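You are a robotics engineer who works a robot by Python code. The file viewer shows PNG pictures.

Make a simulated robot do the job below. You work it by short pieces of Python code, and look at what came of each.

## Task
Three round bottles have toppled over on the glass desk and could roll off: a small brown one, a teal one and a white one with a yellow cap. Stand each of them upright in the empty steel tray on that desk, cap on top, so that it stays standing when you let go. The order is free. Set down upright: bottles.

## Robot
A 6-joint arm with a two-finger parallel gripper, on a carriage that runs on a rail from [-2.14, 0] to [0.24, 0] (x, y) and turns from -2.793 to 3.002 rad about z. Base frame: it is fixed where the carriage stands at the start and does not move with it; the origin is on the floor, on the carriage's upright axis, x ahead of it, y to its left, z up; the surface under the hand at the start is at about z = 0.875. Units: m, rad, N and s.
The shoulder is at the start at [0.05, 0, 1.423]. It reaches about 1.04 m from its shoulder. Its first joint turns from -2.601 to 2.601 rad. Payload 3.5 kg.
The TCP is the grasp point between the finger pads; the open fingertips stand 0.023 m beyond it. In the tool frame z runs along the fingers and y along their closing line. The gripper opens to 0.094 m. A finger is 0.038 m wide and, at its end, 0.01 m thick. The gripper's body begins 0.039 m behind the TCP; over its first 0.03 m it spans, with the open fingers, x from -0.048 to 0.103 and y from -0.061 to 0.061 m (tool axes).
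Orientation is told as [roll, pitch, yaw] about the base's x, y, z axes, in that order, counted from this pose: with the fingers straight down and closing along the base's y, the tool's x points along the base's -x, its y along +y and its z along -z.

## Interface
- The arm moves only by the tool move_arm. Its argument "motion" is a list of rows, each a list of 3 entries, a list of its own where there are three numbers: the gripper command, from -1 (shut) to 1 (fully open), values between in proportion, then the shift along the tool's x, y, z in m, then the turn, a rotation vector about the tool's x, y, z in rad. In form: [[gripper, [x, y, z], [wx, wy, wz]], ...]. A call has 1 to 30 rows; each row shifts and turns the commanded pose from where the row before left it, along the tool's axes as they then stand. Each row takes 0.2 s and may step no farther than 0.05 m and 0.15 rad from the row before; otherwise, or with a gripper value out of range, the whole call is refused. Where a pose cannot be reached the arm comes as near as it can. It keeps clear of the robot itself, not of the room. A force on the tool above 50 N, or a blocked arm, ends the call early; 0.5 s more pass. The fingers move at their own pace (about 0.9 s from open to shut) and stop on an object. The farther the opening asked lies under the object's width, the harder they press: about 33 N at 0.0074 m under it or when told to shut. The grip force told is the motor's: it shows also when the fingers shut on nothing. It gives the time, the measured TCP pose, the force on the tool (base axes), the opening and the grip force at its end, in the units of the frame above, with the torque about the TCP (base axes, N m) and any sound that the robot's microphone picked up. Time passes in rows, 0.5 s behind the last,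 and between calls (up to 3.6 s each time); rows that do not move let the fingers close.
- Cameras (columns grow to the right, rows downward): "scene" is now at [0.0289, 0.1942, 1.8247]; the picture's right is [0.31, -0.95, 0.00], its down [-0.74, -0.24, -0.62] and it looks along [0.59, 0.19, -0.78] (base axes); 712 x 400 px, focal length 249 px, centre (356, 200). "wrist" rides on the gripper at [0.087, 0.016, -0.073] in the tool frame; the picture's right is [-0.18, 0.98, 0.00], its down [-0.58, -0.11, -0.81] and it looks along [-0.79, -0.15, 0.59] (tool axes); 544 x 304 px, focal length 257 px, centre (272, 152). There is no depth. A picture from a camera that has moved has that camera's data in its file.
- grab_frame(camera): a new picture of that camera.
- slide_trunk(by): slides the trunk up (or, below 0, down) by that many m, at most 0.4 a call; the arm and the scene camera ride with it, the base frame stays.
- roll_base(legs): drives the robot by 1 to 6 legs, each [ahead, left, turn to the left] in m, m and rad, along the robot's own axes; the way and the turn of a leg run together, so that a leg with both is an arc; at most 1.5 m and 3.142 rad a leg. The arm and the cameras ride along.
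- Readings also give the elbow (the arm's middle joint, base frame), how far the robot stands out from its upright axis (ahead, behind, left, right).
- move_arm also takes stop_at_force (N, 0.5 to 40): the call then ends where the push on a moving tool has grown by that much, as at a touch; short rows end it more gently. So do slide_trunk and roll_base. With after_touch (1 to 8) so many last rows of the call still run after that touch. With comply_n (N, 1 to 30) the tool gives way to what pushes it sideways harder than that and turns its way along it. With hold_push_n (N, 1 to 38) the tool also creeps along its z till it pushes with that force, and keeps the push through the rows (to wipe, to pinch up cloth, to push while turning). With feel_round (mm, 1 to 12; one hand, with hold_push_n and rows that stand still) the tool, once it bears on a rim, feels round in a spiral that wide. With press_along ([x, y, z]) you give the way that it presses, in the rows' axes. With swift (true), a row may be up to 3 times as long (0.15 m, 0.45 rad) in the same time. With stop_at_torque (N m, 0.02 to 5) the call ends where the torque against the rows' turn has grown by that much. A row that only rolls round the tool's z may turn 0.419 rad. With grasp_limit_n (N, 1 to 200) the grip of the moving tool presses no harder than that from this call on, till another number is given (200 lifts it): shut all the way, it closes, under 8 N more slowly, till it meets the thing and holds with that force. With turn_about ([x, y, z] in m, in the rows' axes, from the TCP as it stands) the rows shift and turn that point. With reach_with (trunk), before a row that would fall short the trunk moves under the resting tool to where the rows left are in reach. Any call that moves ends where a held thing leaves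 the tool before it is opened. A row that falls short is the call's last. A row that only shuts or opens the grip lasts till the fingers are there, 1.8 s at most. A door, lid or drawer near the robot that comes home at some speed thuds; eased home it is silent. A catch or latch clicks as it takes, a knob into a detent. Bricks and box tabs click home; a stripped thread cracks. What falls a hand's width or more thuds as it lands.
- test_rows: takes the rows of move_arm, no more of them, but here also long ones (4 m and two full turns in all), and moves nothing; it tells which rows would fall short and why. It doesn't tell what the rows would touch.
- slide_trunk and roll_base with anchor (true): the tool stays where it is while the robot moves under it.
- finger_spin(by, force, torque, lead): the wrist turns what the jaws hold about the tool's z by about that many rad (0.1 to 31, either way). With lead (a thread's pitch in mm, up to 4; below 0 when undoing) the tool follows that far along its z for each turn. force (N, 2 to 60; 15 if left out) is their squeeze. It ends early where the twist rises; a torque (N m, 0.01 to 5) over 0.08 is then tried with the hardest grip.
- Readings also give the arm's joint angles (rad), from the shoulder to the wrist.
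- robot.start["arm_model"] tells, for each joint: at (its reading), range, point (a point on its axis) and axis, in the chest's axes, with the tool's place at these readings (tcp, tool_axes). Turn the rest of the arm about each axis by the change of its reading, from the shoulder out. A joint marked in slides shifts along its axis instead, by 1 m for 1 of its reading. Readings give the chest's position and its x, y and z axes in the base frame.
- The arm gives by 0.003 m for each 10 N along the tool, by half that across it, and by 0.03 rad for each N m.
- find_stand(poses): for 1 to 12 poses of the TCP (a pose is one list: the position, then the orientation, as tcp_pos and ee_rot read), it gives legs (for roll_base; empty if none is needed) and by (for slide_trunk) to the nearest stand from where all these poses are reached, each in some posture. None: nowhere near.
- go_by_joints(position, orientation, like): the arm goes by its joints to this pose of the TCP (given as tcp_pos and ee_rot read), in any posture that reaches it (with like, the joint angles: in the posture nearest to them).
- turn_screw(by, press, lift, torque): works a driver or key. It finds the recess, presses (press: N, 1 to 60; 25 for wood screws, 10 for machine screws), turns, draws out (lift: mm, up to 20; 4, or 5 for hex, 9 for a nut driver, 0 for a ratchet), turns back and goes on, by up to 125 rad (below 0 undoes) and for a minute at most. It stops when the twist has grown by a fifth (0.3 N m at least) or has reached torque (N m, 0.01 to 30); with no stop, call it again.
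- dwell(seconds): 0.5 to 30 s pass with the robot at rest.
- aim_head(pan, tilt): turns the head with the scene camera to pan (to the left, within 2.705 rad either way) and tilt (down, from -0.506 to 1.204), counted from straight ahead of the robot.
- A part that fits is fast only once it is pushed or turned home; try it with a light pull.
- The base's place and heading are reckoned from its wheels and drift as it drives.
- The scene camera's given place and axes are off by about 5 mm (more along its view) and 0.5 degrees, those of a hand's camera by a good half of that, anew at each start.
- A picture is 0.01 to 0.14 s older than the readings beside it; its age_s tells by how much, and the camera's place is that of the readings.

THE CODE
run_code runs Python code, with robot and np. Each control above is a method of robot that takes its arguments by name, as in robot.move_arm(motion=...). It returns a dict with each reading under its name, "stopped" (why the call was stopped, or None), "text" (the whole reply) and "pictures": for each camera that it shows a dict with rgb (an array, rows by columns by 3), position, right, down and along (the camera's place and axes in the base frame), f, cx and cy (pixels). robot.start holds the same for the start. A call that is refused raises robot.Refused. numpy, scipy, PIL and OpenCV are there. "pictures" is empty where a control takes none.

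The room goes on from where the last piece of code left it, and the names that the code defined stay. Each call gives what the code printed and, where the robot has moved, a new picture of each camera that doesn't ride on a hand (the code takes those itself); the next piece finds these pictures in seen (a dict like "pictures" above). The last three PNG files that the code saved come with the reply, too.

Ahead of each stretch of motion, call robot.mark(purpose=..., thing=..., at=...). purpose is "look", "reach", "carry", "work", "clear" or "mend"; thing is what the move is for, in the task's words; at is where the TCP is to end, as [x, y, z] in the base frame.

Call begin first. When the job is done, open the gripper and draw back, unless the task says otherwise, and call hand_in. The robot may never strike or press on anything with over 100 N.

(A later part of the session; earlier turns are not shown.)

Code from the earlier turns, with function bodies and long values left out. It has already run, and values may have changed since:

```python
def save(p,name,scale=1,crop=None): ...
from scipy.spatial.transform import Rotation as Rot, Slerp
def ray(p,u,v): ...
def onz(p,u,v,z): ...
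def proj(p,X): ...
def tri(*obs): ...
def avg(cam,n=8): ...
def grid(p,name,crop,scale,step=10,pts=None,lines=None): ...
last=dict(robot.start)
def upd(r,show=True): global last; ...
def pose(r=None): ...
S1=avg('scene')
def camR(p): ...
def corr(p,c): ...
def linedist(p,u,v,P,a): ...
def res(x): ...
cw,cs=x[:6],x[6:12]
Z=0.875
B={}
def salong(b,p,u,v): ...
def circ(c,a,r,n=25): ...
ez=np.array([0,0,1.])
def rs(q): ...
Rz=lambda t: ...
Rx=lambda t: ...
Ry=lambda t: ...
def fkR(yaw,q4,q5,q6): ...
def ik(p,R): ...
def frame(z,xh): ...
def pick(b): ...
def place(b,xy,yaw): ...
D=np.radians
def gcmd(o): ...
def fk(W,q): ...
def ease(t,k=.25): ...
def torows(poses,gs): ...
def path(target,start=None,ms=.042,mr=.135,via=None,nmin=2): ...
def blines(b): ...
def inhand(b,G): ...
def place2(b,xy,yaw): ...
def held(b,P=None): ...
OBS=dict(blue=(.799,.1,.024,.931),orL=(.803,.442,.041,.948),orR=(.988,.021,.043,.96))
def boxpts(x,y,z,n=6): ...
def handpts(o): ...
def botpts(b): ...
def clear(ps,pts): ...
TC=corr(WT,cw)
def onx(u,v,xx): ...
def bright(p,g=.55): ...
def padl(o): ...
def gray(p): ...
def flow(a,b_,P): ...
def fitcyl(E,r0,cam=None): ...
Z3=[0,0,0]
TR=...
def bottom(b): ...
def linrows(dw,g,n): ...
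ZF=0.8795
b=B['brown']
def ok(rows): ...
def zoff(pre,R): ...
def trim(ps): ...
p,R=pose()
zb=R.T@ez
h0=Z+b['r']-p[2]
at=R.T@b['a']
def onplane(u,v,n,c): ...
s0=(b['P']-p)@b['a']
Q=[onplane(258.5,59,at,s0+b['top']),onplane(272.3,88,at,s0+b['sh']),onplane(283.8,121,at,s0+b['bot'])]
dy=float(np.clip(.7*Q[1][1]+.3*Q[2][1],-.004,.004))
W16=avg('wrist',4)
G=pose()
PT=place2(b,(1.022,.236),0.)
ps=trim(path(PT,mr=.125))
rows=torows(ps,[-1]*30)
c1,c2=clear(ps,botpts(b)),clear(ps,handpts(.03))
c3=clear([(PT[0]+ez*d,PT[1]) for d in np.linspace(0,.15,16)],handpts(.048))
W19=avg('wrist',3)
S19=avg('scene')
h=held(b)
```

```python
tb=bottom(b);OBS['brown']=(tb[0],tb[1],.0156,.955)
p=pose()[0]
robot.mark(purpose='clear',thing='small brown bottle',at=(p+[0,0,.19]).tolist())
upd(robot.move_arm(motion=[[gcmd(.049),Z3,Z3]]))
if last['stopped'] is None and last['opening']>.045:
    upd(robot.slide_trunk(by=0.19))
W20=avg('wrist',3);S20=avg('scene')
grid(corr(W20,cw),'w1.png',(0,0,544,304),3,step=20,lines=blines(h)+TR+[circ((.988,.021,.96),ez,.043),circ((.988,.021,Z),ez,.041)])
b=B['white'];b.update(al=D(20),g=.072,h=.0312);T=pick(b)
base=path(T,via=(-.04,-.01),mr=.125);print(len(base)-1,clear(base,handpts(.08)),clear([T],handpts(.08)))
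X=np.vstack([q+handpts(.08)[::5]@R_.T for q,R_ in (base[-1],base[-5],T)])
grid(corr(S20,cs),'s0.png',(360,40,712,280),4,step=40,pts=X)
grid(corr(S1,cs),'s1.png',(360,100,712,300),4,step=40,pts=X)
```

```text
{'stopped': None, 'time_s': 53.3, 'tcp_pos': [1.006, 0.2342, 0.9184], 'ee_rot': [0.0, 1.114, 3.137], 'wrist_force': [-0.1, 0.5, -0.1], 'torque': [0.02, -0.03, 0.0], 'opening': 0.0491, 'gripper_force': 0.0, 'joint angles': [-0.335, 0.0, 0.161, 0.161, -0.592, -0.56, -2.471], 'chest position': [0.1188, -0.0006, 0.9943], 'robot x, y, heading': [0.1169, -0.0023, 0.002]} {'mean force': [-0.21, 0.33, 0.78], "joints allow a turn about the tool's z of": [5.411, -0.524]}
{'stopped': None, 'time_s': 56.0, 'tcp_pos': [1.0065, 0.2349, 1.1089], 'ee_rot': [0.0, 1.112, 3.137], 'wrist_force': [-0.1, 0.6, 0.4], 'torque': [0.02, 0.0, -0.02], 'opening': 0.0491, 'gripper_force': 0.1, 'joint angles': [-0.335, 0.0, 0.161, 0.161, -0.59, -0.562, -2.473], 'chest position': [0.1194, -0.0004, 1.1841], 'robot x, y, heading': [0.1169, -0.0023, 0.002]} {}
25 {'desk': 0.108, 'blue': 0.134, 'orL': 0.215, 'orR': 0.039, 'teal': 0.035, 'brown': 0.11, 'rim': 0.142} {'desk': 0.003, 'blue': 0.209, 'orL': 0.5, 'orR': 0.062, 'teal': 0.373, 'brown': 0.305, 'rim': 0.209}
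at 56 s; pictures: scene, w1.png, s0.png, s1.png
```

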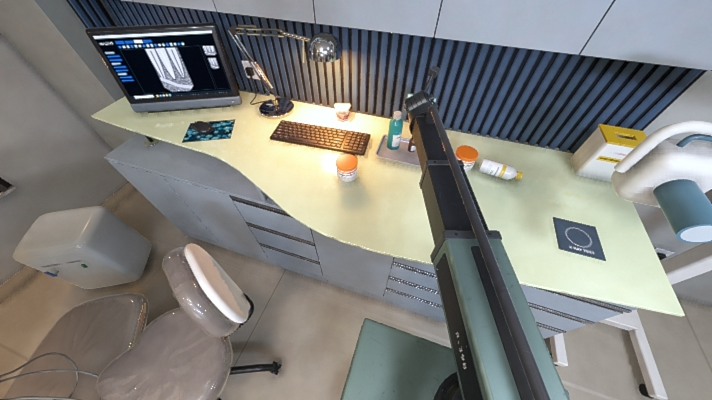

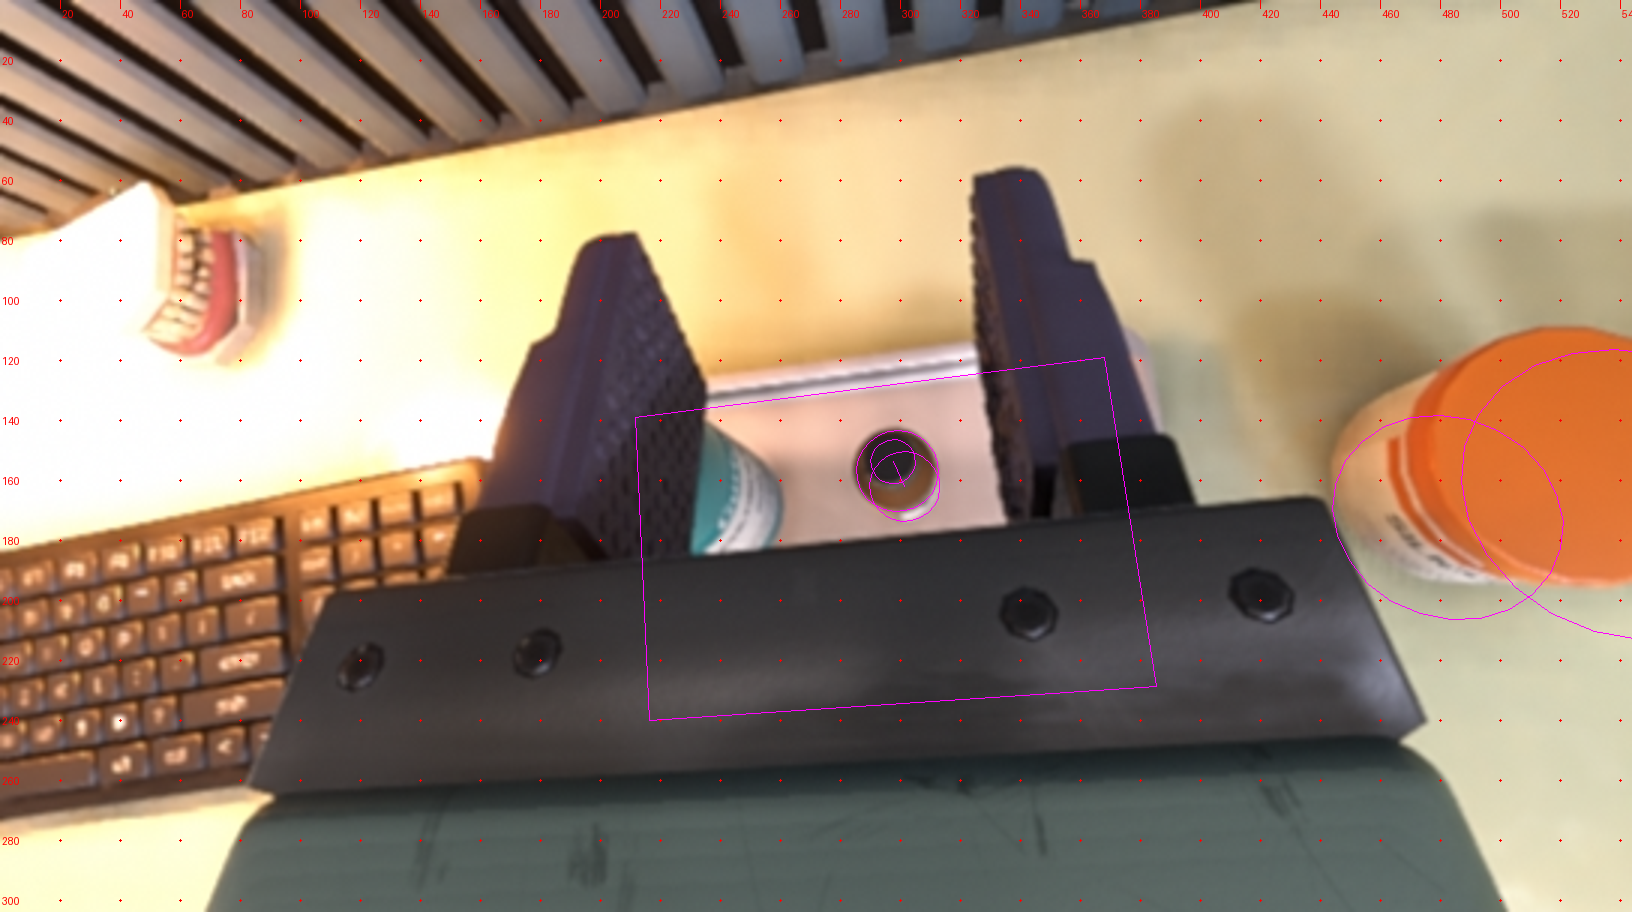

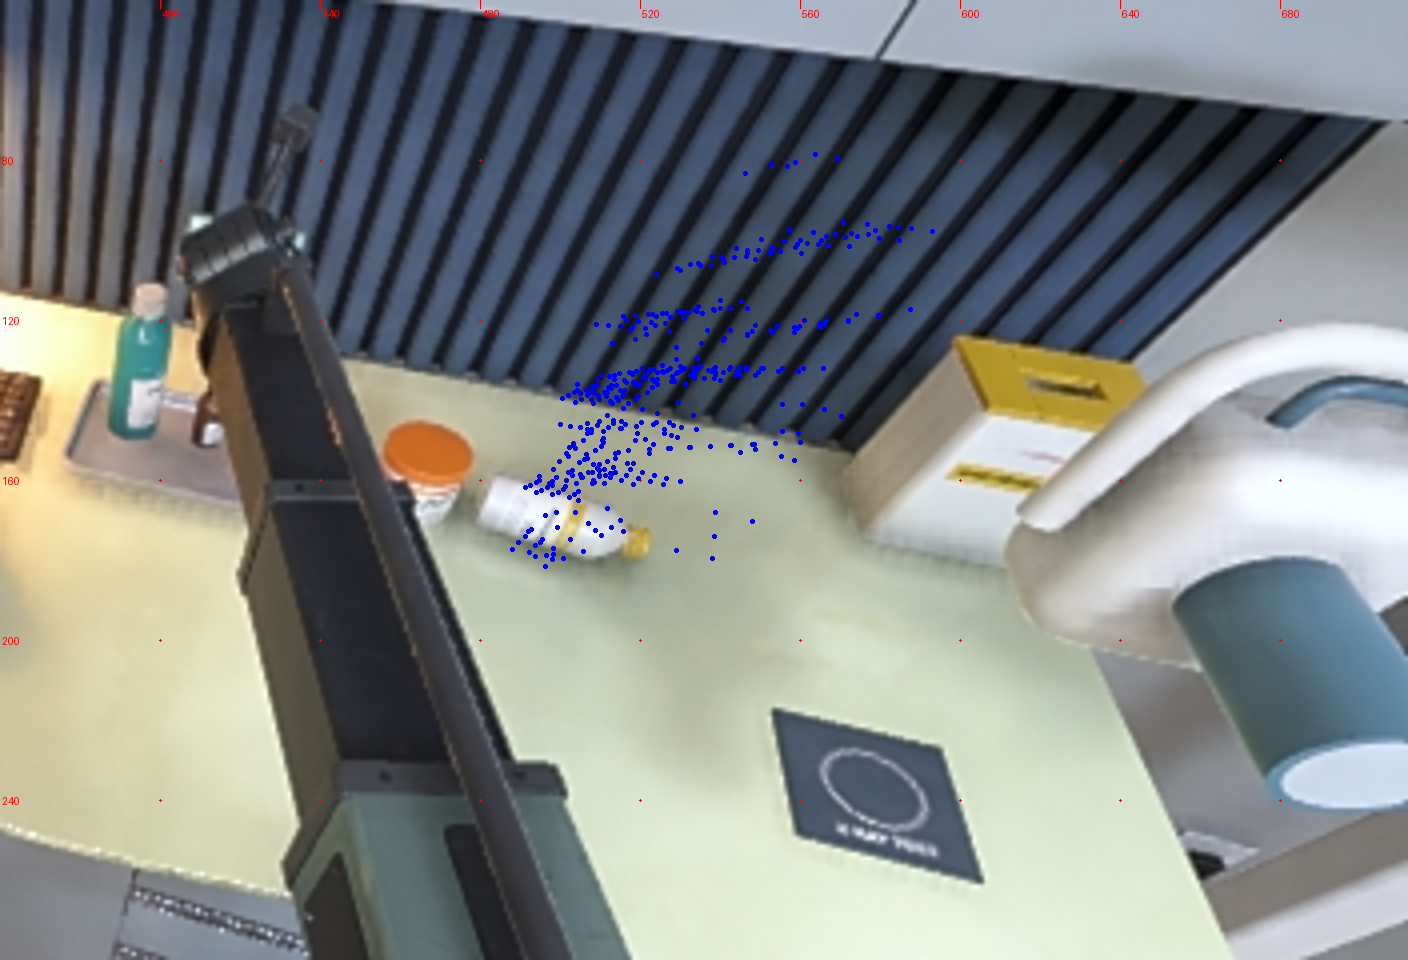

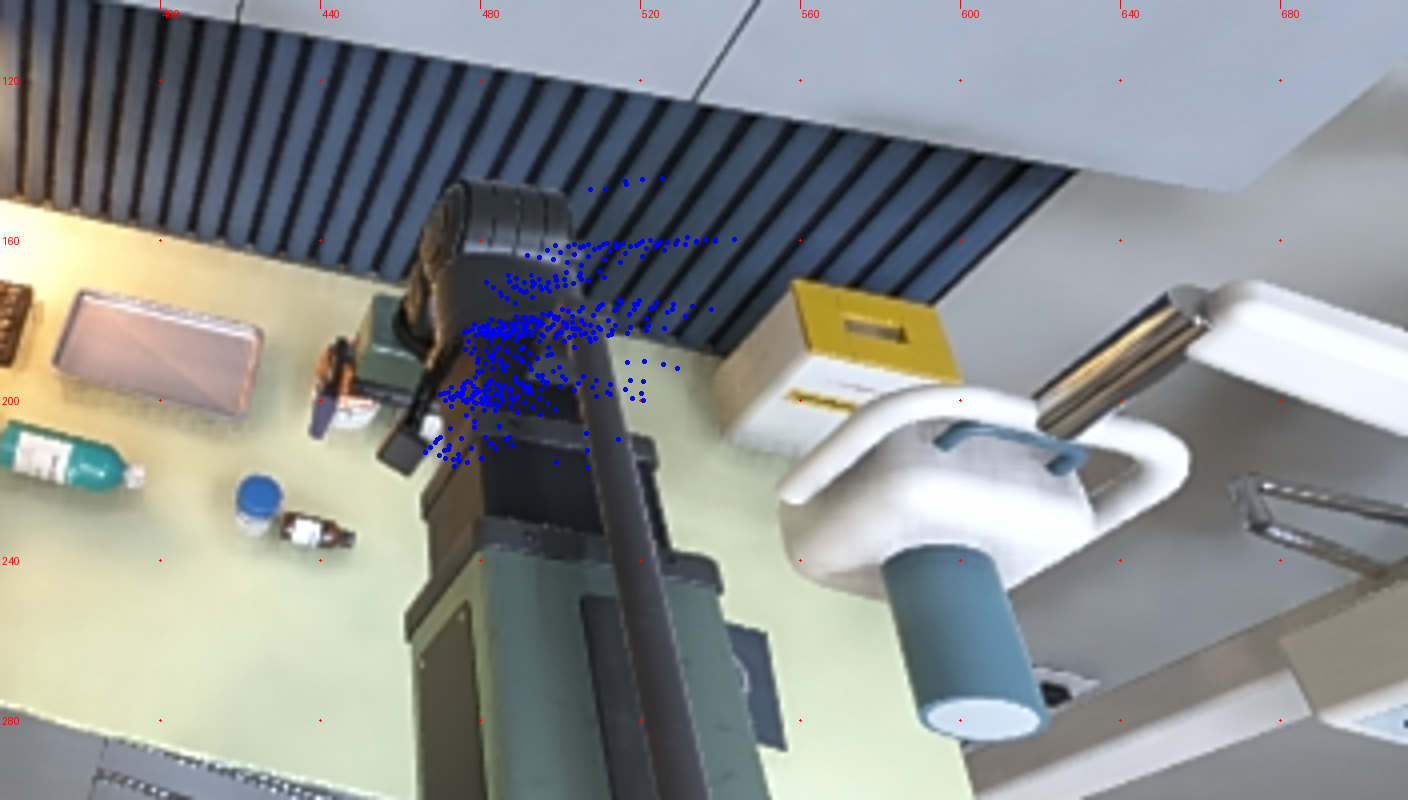

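```python
OBS['orR']=(1.0,.022,.042,.948)
ps=trim(base);rows=torows(ps,[gcmd(.049)]*3+[gcmd(.08)]*30)
c2=clear(ps,handpts(.08));print(len(rows),c2)
if ok(rows) and min(c2.values())>.019:
    robot.mark(purpose='reach',thing='white bottle with the yellow cap',at=T[0].tolist())
    upd(robot.move_arm(motion=rows));print(ps[-1][0],Rot.from_matrix(pose()[1]@T[1].T).as_rotvec())
    W21=avg('wrist',4)
    grid(corr(W21,cw),'w0.png',(0,0,544,304),3,step=20,lines=blines(b)+[circ((1.0,.022,.945),ez,.04)])
```

```text
trim -0.0002499999999999998 -0.0005 0.0 .....OOOO....... ...OOO...
25 {'desk': 0.108, 'blue': 0.133, 'orL': 0.215, 'orR': 0.056, 'teal': 0.034, 'brown': 0.11, 'rim': 0.142}
{'stopped': None, 'time_s': 61.5, 'tcp_pos': [0.9875, -0.1173, 1.0239], 'ee_rot': [0.0, -0.349, 1.432], 'wrist_force': [-0.3, 0.6, -0.5], 'torque': [-0.01, -0.02, -0.05], 'opening': 0.0804, 'gripper_force': 0.1, 'joint angles': [0.211, 0.0, 0.215, 0.215, 0.349, -1.597, -1.641], 'chest position': [0.1206, -0.0006, 1.1862], 'robot x, y, heading': [0.1169, -0.0023, 0.002]} {"joints allow a turn about the tool's z of": [0.0, 0.0]}
[ 0.9879 -0.1169  1.0229] [-0.0001  0.      0.0006]
at 61 s; pictures: scene, w0.png
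```

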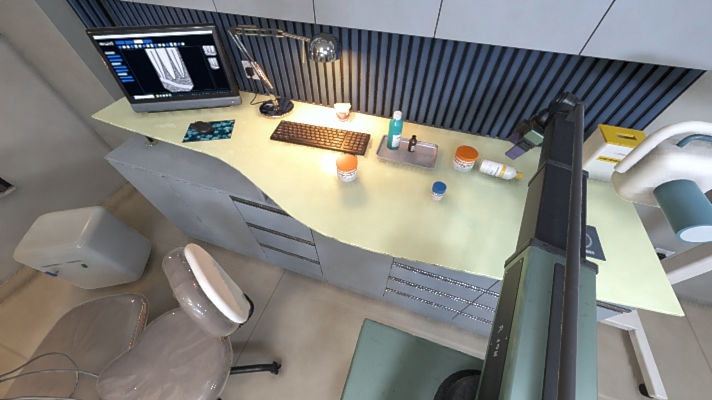

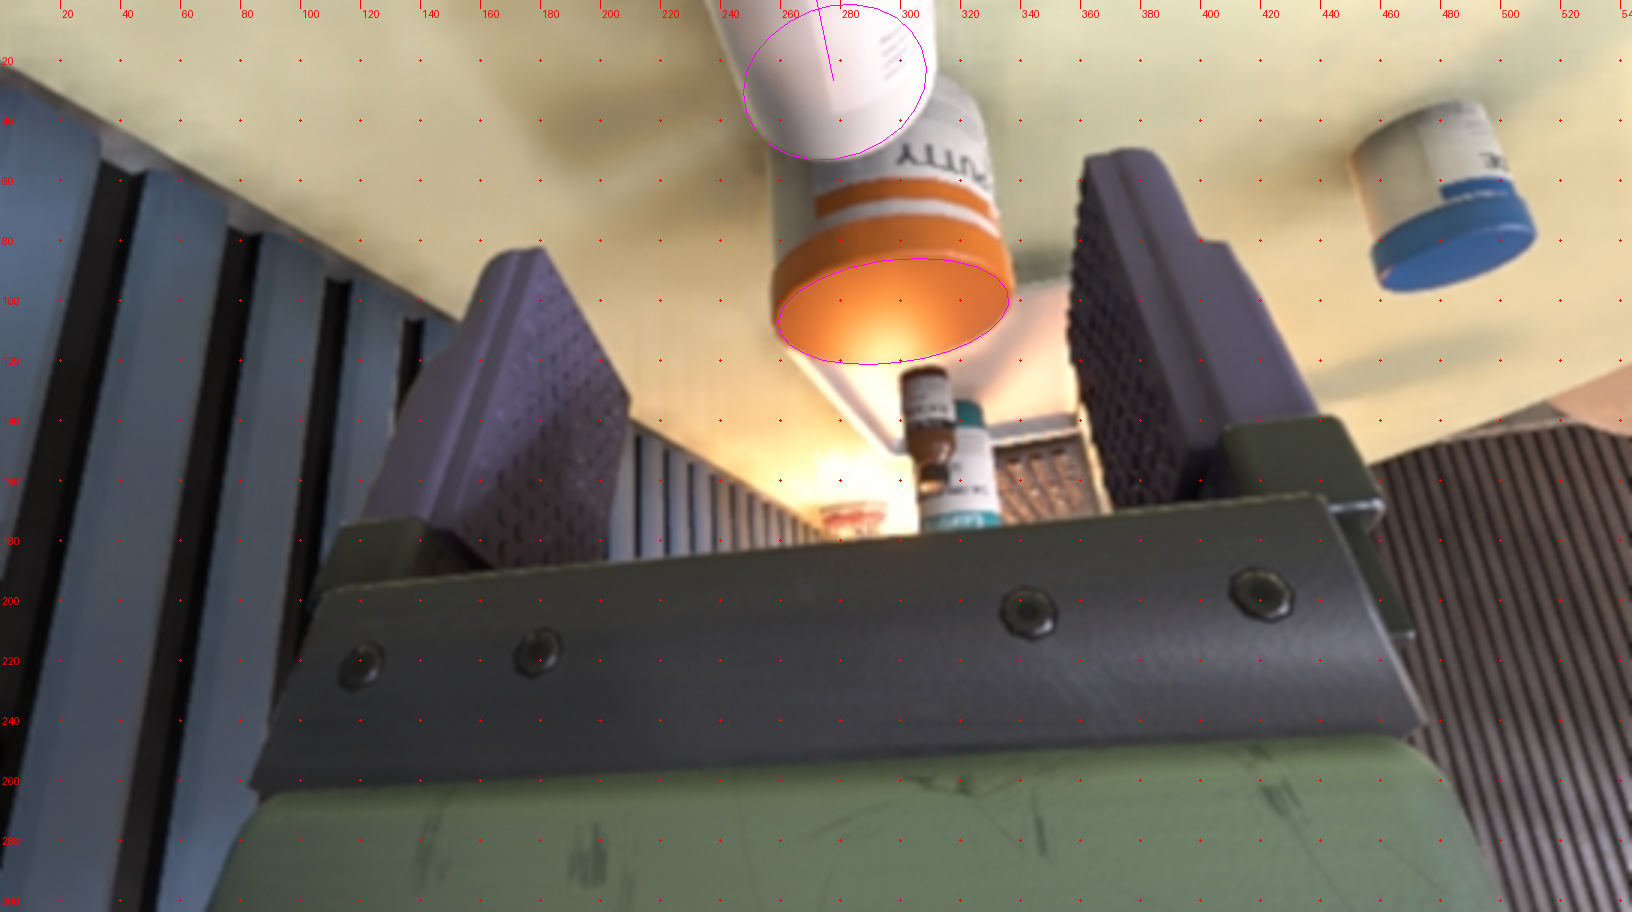

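```python
b['r']=.0275;b['P'][2]=Z+.0275
robot.mark(purpose='reach',thing='white bottle with the yellow cap',at=T[0].tolist())
upd(robot.slide_trunk(by=-0.117))
W22=avg('wrist',4)
grid(corr(W22,cw),'w0.png',(120,0,430,200),5,step=10,lines=blines(b)[:2])
p,R=pose();print('bottle in tool',R.T@(b['P']+b['a']*(b['bot']+b['g'])-p),R.T@b['a'])
```

```text
{'stopped': None, 'time_s': 63.1, 'tcp_pos': [0.9883, -0.117, 0.9059], 'ee_rot': [0.0, -0.349, 1.432], 'wrist_force': [0.2, -0.3, 0.0], 'torque': [0.01, 0.04, -0.01], 'opening': 0.0804, 'gripper_force': 0.0, 'joint angles': [0.209, 0.0, 0.215, 0.215, 0.349, -1.597, -1.641], 'chest position': [0.1201, 0.0004, 1.069], 'robot x, y, heading': [0.1169, -0.0023, 0.002]} {}
bottle in tool [0.0012 0.0004 0.0032] [ 0.9397  0.0006 -0.342 ]
at 63 s; pictures: scene, w0.png
```

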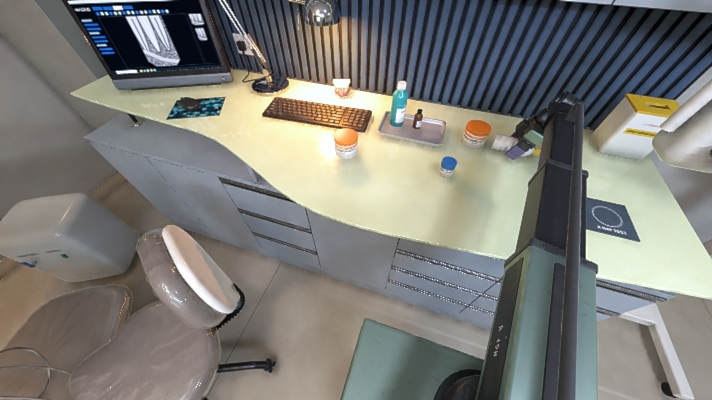

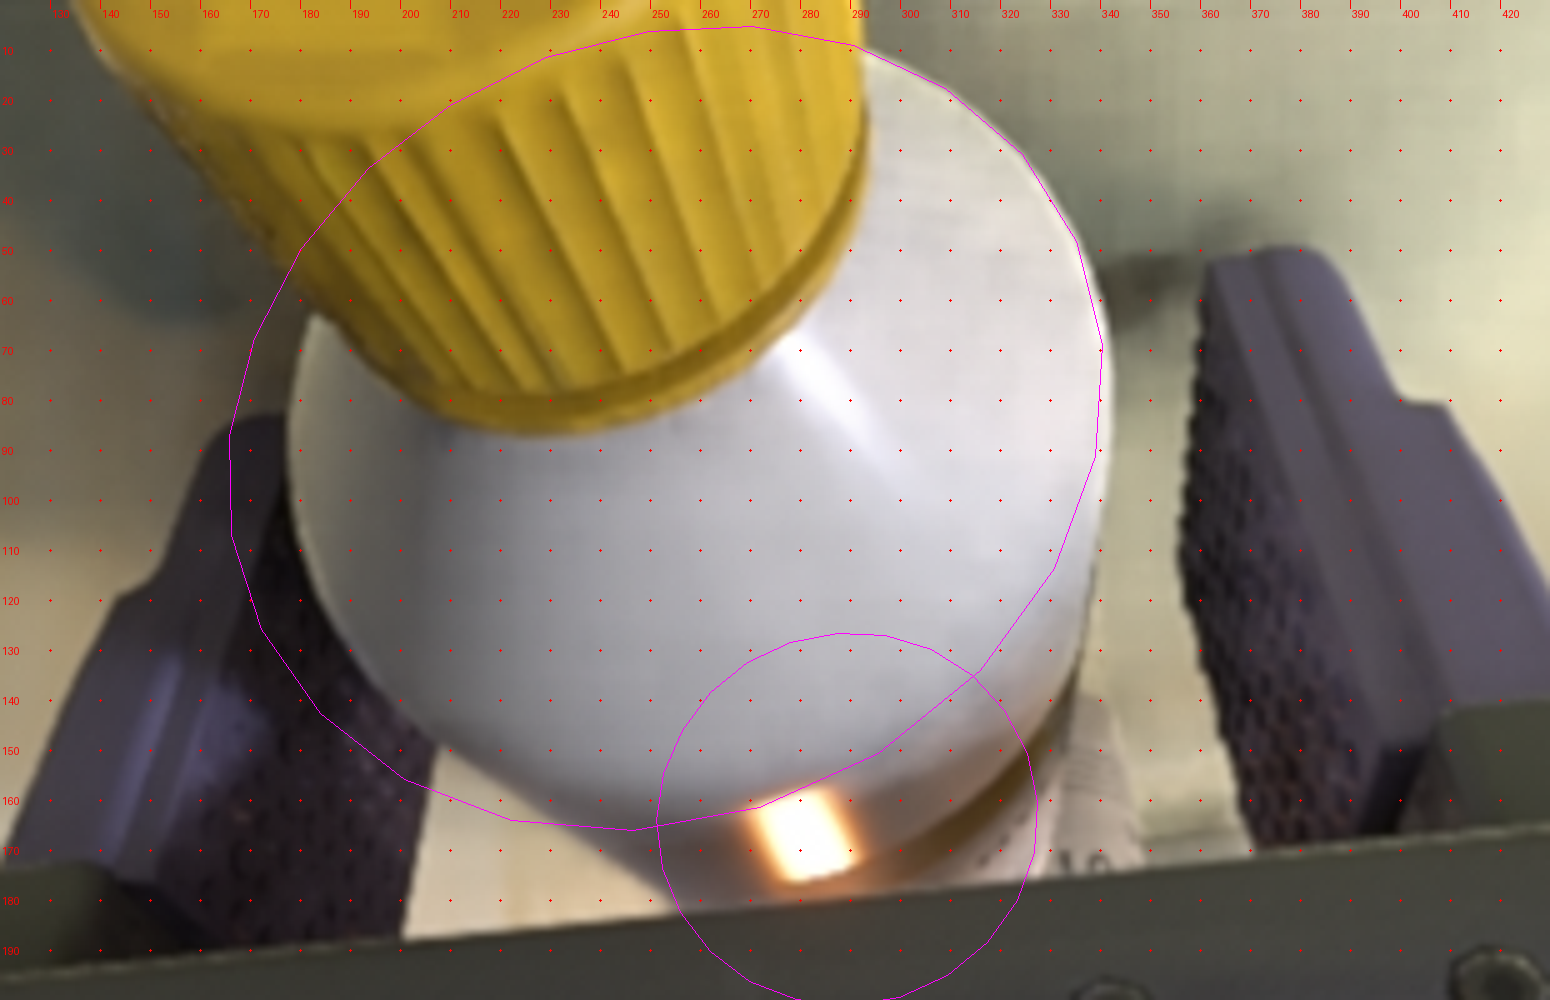

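```python
b['r']=.0265;b['P'][2]=Z+.0265
print(fitcyl([(208,149),(230,164),(253,180),(340,108),(337,128),(334,143)],.0265))
dy=.001
robot.mark(purpose='reach',thing='white bottle with the yellow cap',at=(p+R[:,1]*dy).tolist())
upd(robot.move_arm(motion=[[gcmd(.066),[0,dy,0],Z3],[-1,Z3,Z3],[-1,Z3,Z3]]))
W23=avg('wrist',4);G=pose()
grid(corr(W23,cw),'w0.png',(120,0,430,200),4,step=10)
inhand(b,G);PT=place2(b,(.974,.177),0.)
if last['stopped'] is None and np.linalg.norm(last['wrist_force'])<5 and .048<last['opening']<.057:
    robot.mark(purpose='carry',thing='white bottle with the yellow cap',at=PT[0].tolist())
    upd(robot.slide_trunk(by=0.115))
    W24=avg('wrist',4)
    grid(corr(W24,cw),'w1.png',(120,0,430,200),4,step=10)
    for via in [(0,0),(-.02,-.015),(-.04,-.03)]:
        base=path(PT,via=via,mr=.125);print(via,len(base)-1,clear(base,botpts(b)),clear(base,handpts(.054)))
    dn=[(PT[0]+ez*d,PT[1]) for d in np.linspace(0,.15,16)]
    print(clear(dn,handpts(.074)),clear(dn,botpts(b)),ik(*PT))
```

```text
(array([0.0013, 0.0049, 0.0033, 0.0265]), array([-0.0854, -0.053 ,  0.1369, -0.1677,  0.1072,  0.0593, -0.0027]))
{'stopped': None, 'time_s': 64.7, 'tcp_pos': [0.9864, -0.1173, 0.9068], 'ee_rot': [-0.001, -0.349, 1.432], 'wrist_force': [0.0, 0.1, 1.4], 'torque': [0.11, -0.05, -0.04], 'opening': 0.0532, 'gripper_force': 32.4, 'joint angles': [0.211, 0.0, 0.215, 0.215, 0.349, -1.597, -1.641], 'chest position': [0.1196, -0.0009, 1.0683], 'robot x, y, heading': [0.1169, -0.0023, 0.002]} {'mean force': [0.09, -0.01, 1.04], "joints allow a turn about the tool's z of": [4.538, -1.222]}
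{'stopped': None, 'time_s': 66.5, 'tcp_pos': [0.9872, -0.1162, 1.0229], 'ee_rot': [0.0, -0.349, 1.432], 'wrist_force': [-0.3, -0.9, -3.2], 'torque': [-0.02, 0.0, -0.01], 'opening': 0.0532, 'gripper_force': 32.4, 'joint angles': [0.209, 0.0, 0.215, 0.215, 0.347, -1.597, -1.641], 'chest position': [0.1191, -0.0014, 1.1842], 'robot x, y, heading': [0.1169, -0.0023, 0.002]} {}
(0, 0) 26 {'desk': 0.09, 'blue': 0.149, 'orL': 0.27, 'orR': 0.017, 'teal': 0.093, 'brown': 0.102, 'rim': 0.116} {'desk': 0.11, 'blue': 0.155, 'orL': 0.247, 'orR': 0.054, 'teal': 0.096, 'brown': 0.142, 'rim': 0.165}
(-0.02, -0.015) 26 {'desk': 0.09, 'blue': 0.139, 'orL': 0.27, 'orR': 0.019, 'teal': 0.093, 'brown': 0.103, 'rim': 0.122} {'desk': 0.11, 'blue': 0.151, 'orL': 0.247, 'orR': 0.066, 'teal': 0.096, 'brown': 0.144, 'rim': 0.17}
(-0.04, -0.03) 26 {'desk': 0.09, 'blue': 0.131, 'orL': 0.27, 'orR': 0.03, 'teal': 0.093, 'brown': 0.103, 'rim': 0.127} {'desk': 0.11, 'blue': 0.149, 'orL': 0.247, 'orR': 0.076, 'teal': 0.096, 'brown': 0.146, 'rim': 0.175}
{'desk': 0.045, 'blue': 0.024, 'orL': 0.174, 'orR': 0.066, 'teal': 0.067, 'brown': 0.014, 'rim': 0.026} {'desk': 0.004, 'blue': 0.141, 'orL': 0.249, 'orR': 0.089, 'teal': 0.092, 'brown': 0.033, 'rim': 0.015} {'W': array([0.8071, 0.177 , 1.0109]), 'yaw': np.float64(0.27079813124496394), 'rad': np.float64(0.6616808396910417), 'q': array([-0.6339, -0.4383, -2.4597])}
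at 67 s; pictures: scene, w0.png, w1.png
```

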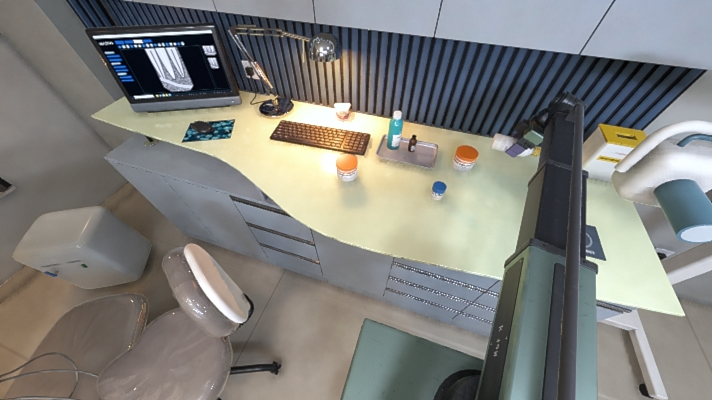

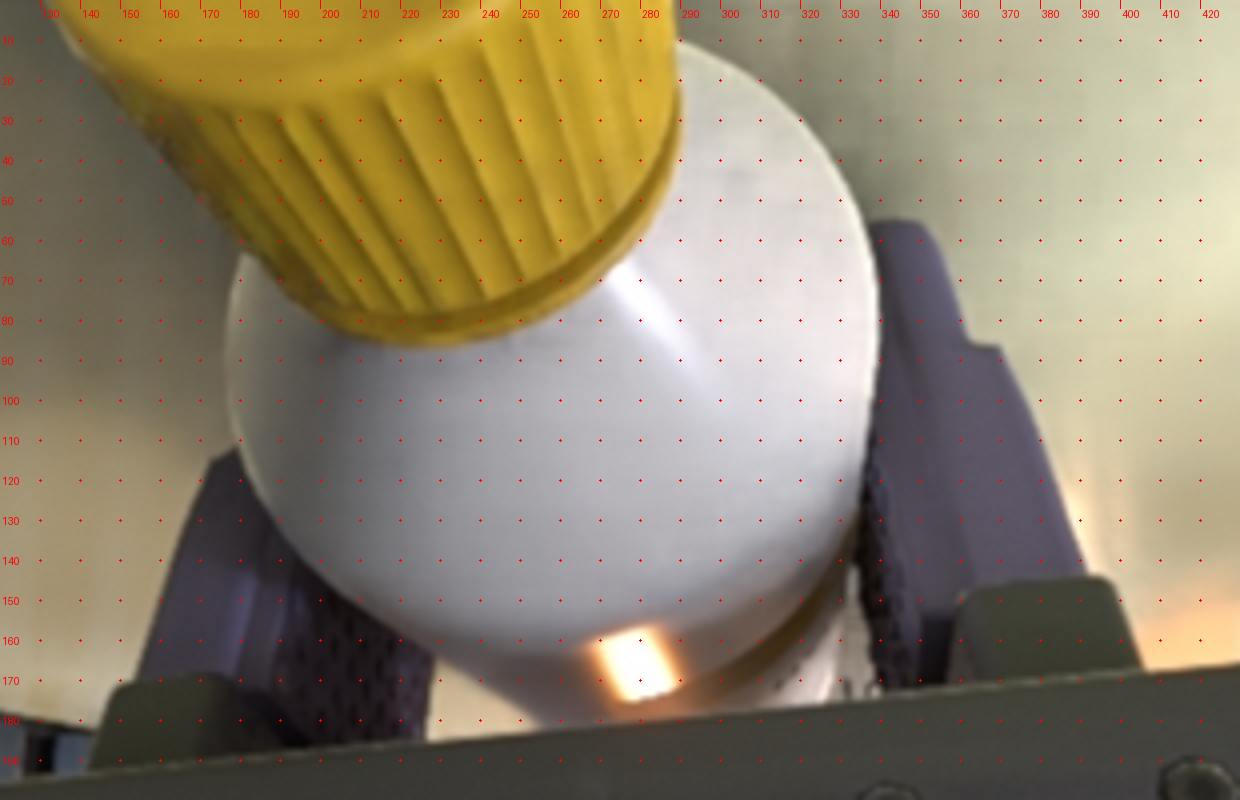

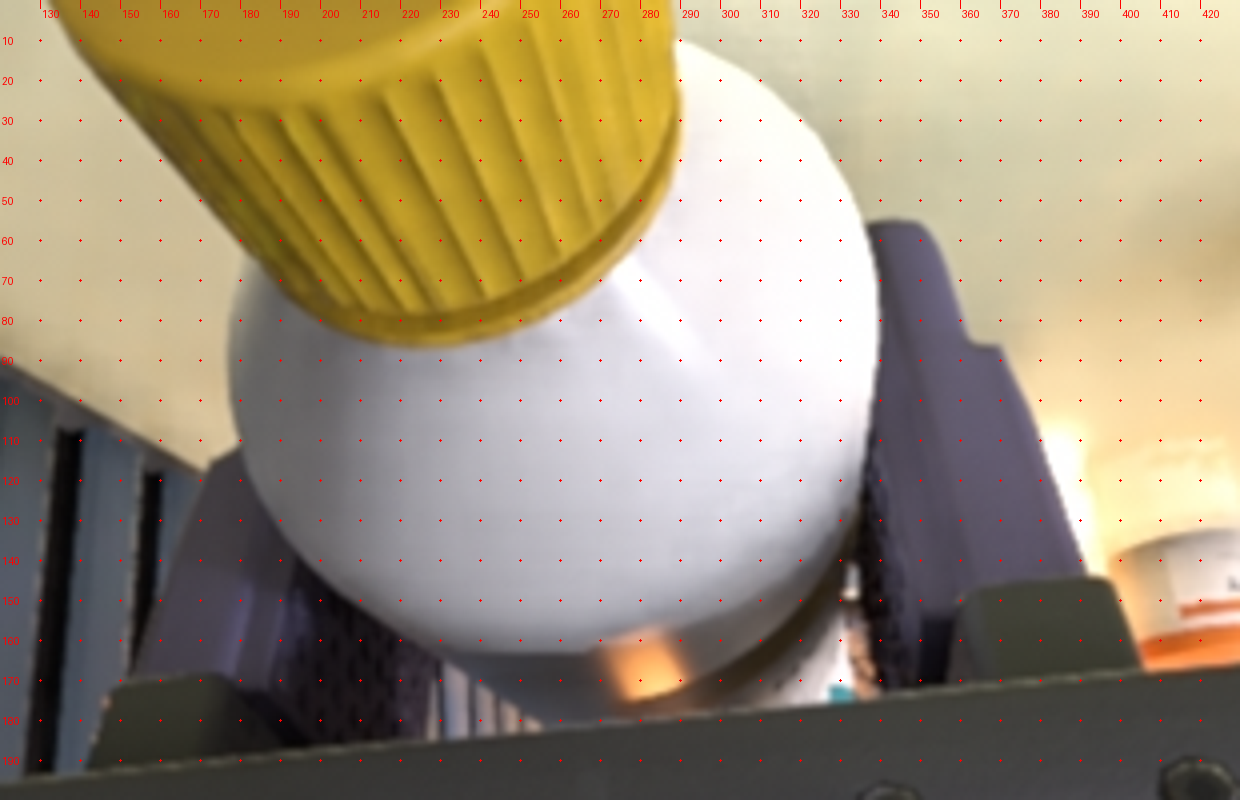

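```python
ps=trim(base);rows=torows(ps,[-1]*30)
c1,c2=clear(ps,botpts(b)),clear(ps,handpts(.054))
if ok(rows) and min(c1.values())>.019 and min(c2.values())>.019:
    robot.mark(purpose='carry',thing='white bottle with the yellow cap',at=PT[0].tolist())
    upd(robot.move_arm(motion=rows))
    W25=avg('wrist',3)
    h=held(b);print(h['a'],bottom(b))
    grid(corr(W25,cw),'w1.png',(0,0,544,304),3,step=20,lines=TR+[circ((*bottom(b)[:2],ZF),ez,b['r'])])
```

```text
trim -0.0002500000000000002 -0.002 -0.001 ...OOOOO........ .OOOOO...
{'stopped': None, 'time_s': 71.2, 'tcp_pos': [0.964, 0.1144, 1.106], 'ee_rot': [-0.283, 1.078, 2.723], 'wrist_force': [-0.5, -0.3, -3.6], 'torque': [0.02, -0.02, -0.04], 'opening': 0.0532, 'gripper_force': 33.2, 'joint angles': [-0.202, 0.0, 0.127, 0.127, -0.527, -0.553, -2.393], 'chest position': [0.1199, -0.0001, 1.1839], 'robot x, y, heading': [0.1169, -0.0023, 0.002]} {'out of reach, approached as far as the arm can': "row 22 (row 22: the arm can't take that pose from this posture; short by 0.023 m and 0.087 rad)", "joints allow a turn about the tool's z of": [5.411, -0.524]}
[ 0.1031 -0.1504  0.9832] [0.9617 0.1245 1.034 ]
at 71 s; pictures: scene, w1.png
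```

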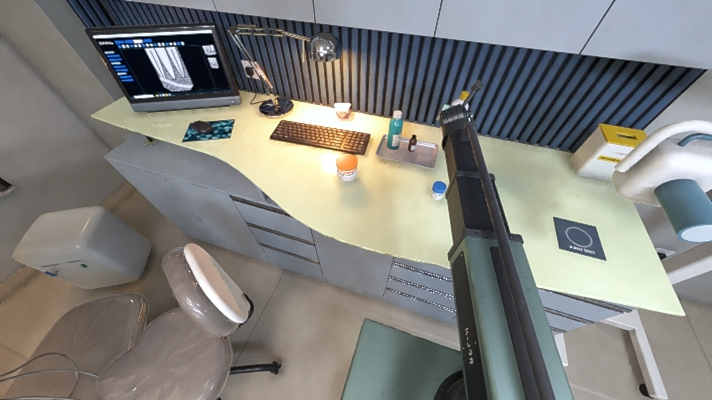

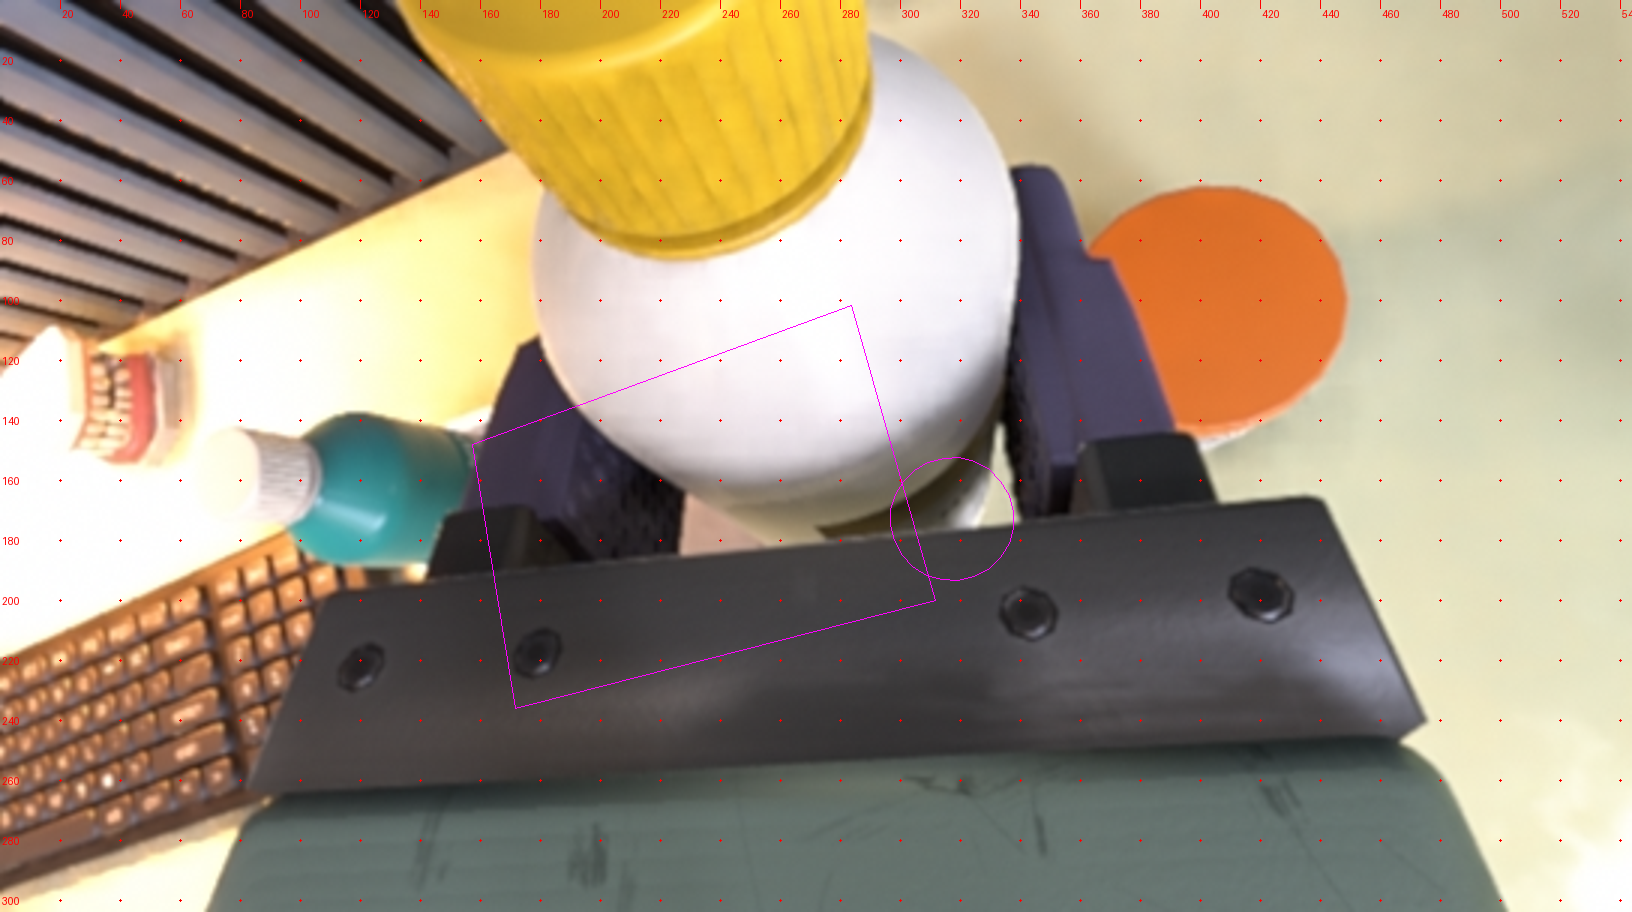

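```python
ps=trim(path(PT,mr=.09));rows=torows(ps,[-1]*30)
c1,c2=clear(ps,botpts(b)),clear(ps,handpts(.054))
if ok(rows) and min(c1.values())>.019 and min(c2.values())>.019:
    robot.mark(purpose='carry',thing='white bottle with the yellow cap',at=PT[0].tolist())
    upd(robot.move_arm(motion=rows))
    W25=avg('wrist',3)
    h=held(b);print(h['a'],bottom(b))
    grid(corr(W25,cw),'w1.png',(0,0,544,304),3,step=20,lines=TR+[circ((*bottom(b)[:2],ZF),ez,b['r'])])
    p,R=pose();dn=[(p-ez*d,R) for d in np.linspace(0,bottom(b)[2]-ZF,16)]
    print(clear(dn,handpts(.074)),clear(dn,botpts(b)))
```

```text
trim -0.001 -0.002 -0.0005 ..OOOOOOO....... .OOOOOO..
{'stopped': None, 'time_s': 72.5, 'tcp_pos': [0.9698, 0.1768, 1.1241], 'ee_rot': [0.003, 1.218, 3.141], 'wrist_force': [0.0, 0.2, -2.7], 'torque': [0.02, 0.03, 0.04], 'opening': 0.0532, 'gripper_force': 33.2, 'joint angles': [-0.274, 0.0, 0.131, 0.131, -0.63, -0.443, -2.463], 'chest position': [0.1199, 0.0012, 1.1835], 'robot x, y, heading': [0.1169, -0.0023, 0.002]} {"joints allow a turn about the tool's z of": [5.411, -0.524]}
[0.0038 0.001  1.    ] [0.9748 0.1767 1.0515]
{'desk': 0.045, 'blue': 0.025, 'orL': 0.174, 'orR': 0.066, 'teal': 0.067, 'brown': 0.013, 'rim': 0.026} {'desk': 0.004, 'blue': 0.141, 'orL': 0.249, 'orR': 0.089, 'teal': 0.092, 'brown': 0.032, 'rim': 0.015}
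at 72 s; pictures: scene, w1.png
```

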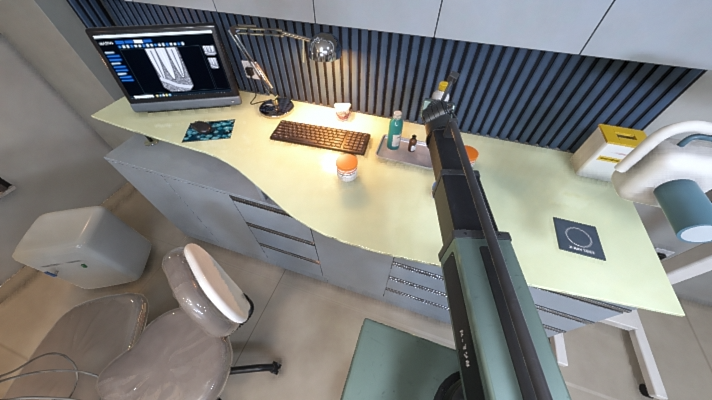

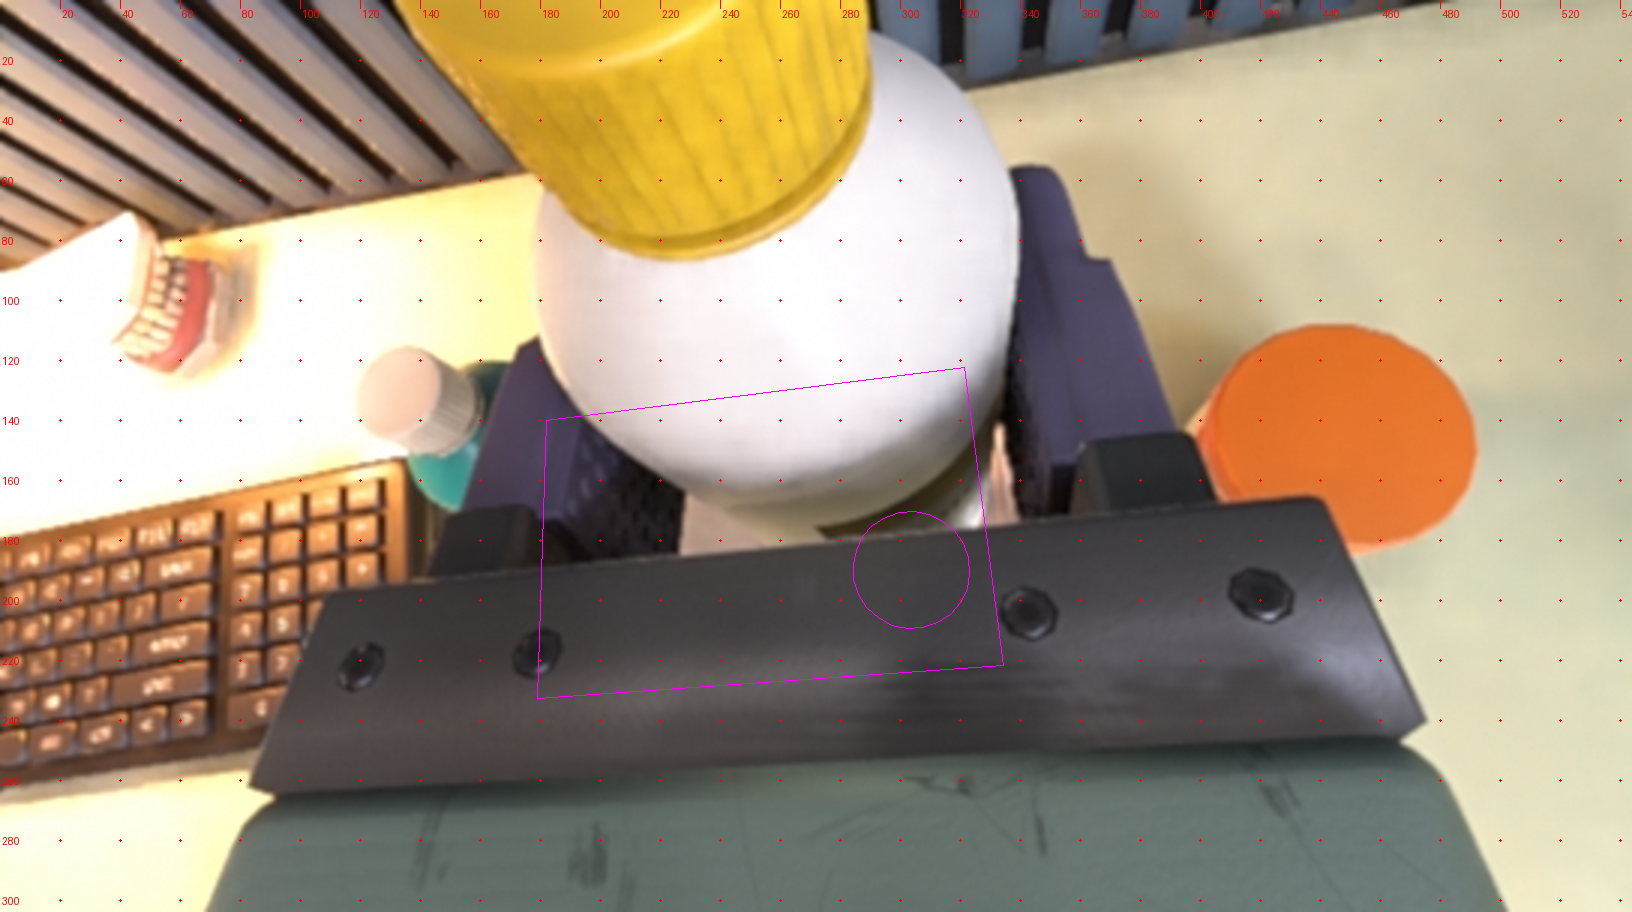

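```python
robot.mark(purpose='carry',thing='white bottle with the yellow cap',at=PT[0].tolist())
upd(robot.slide_trunk(by=float(ZF+.009-bottom(b)[2])));print(bottom(b))
if last['stopped'] is None and last['wrist_force'][2]<0:
    upd(robot.slide_trunk(by=float(ZF-.003-bottom(b)[2]),stop_at_force=4.0));print(bottom(b))
W26=avg('wrist',3);S26=avg('scene');h=held(b)
grid(corr(W26,cw),'w1.png',(0,0,544,304),3,step=20,lines=blines(h)[:1]+TR)
grid(corr(S26,cs),'s0.png',(340,40,520,190),7,step=20)
```

```text
{'stopped': None, 'time_s': 74.6, 'tcp_pos': [0.9703, 0.1763, 0.9616], 'ee_rot': [-0.001, 1.221, 3.139], 'wrist_force': [-1.0, 0.3, -1.9], 'torque': [0.02, 0.02, 0.01], 'opening': 0.0532, 'gripper_force': 32.9, 'joint angles': [-0.272, 0.0, 0.131, 0.131, -0.635, -0.44, -2.456], 'chest position': [0.1193, -0.0003, 1.0205], 'robot x, y, heading': [0.1169, -0.0023, 0.002]} {}
[0.9755 0.1763 0.889 ]
{'stopped': 'the force on the tool changed by as much as was asked; the commanded pose is now the measured one', 'time_s': 76.0, 'tcp_pos': [0.9706, 0.1776, 0.9522], 'ee_rot': [-0.006, 1.222, 3.135], 'wrist_force': [0.1, 0.2, -1.0], 'torque': [0.01, -0.03, -0.03], 'opening': 0.0532, 'gripper_force': 32.8, 'joint angles': [-0.274, 0.0, 0.131, 0.131, -0.637, -0.44, -2.454], 'chest position': [0.1193, -0.0008, 1.0109], 'robot x, y, heading': [0.1169, -0.0023, 0.002]} {}
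[0.9759 0.1777 0.8796]
at 76 s; pictures: scene, w1.png, s0.png
```

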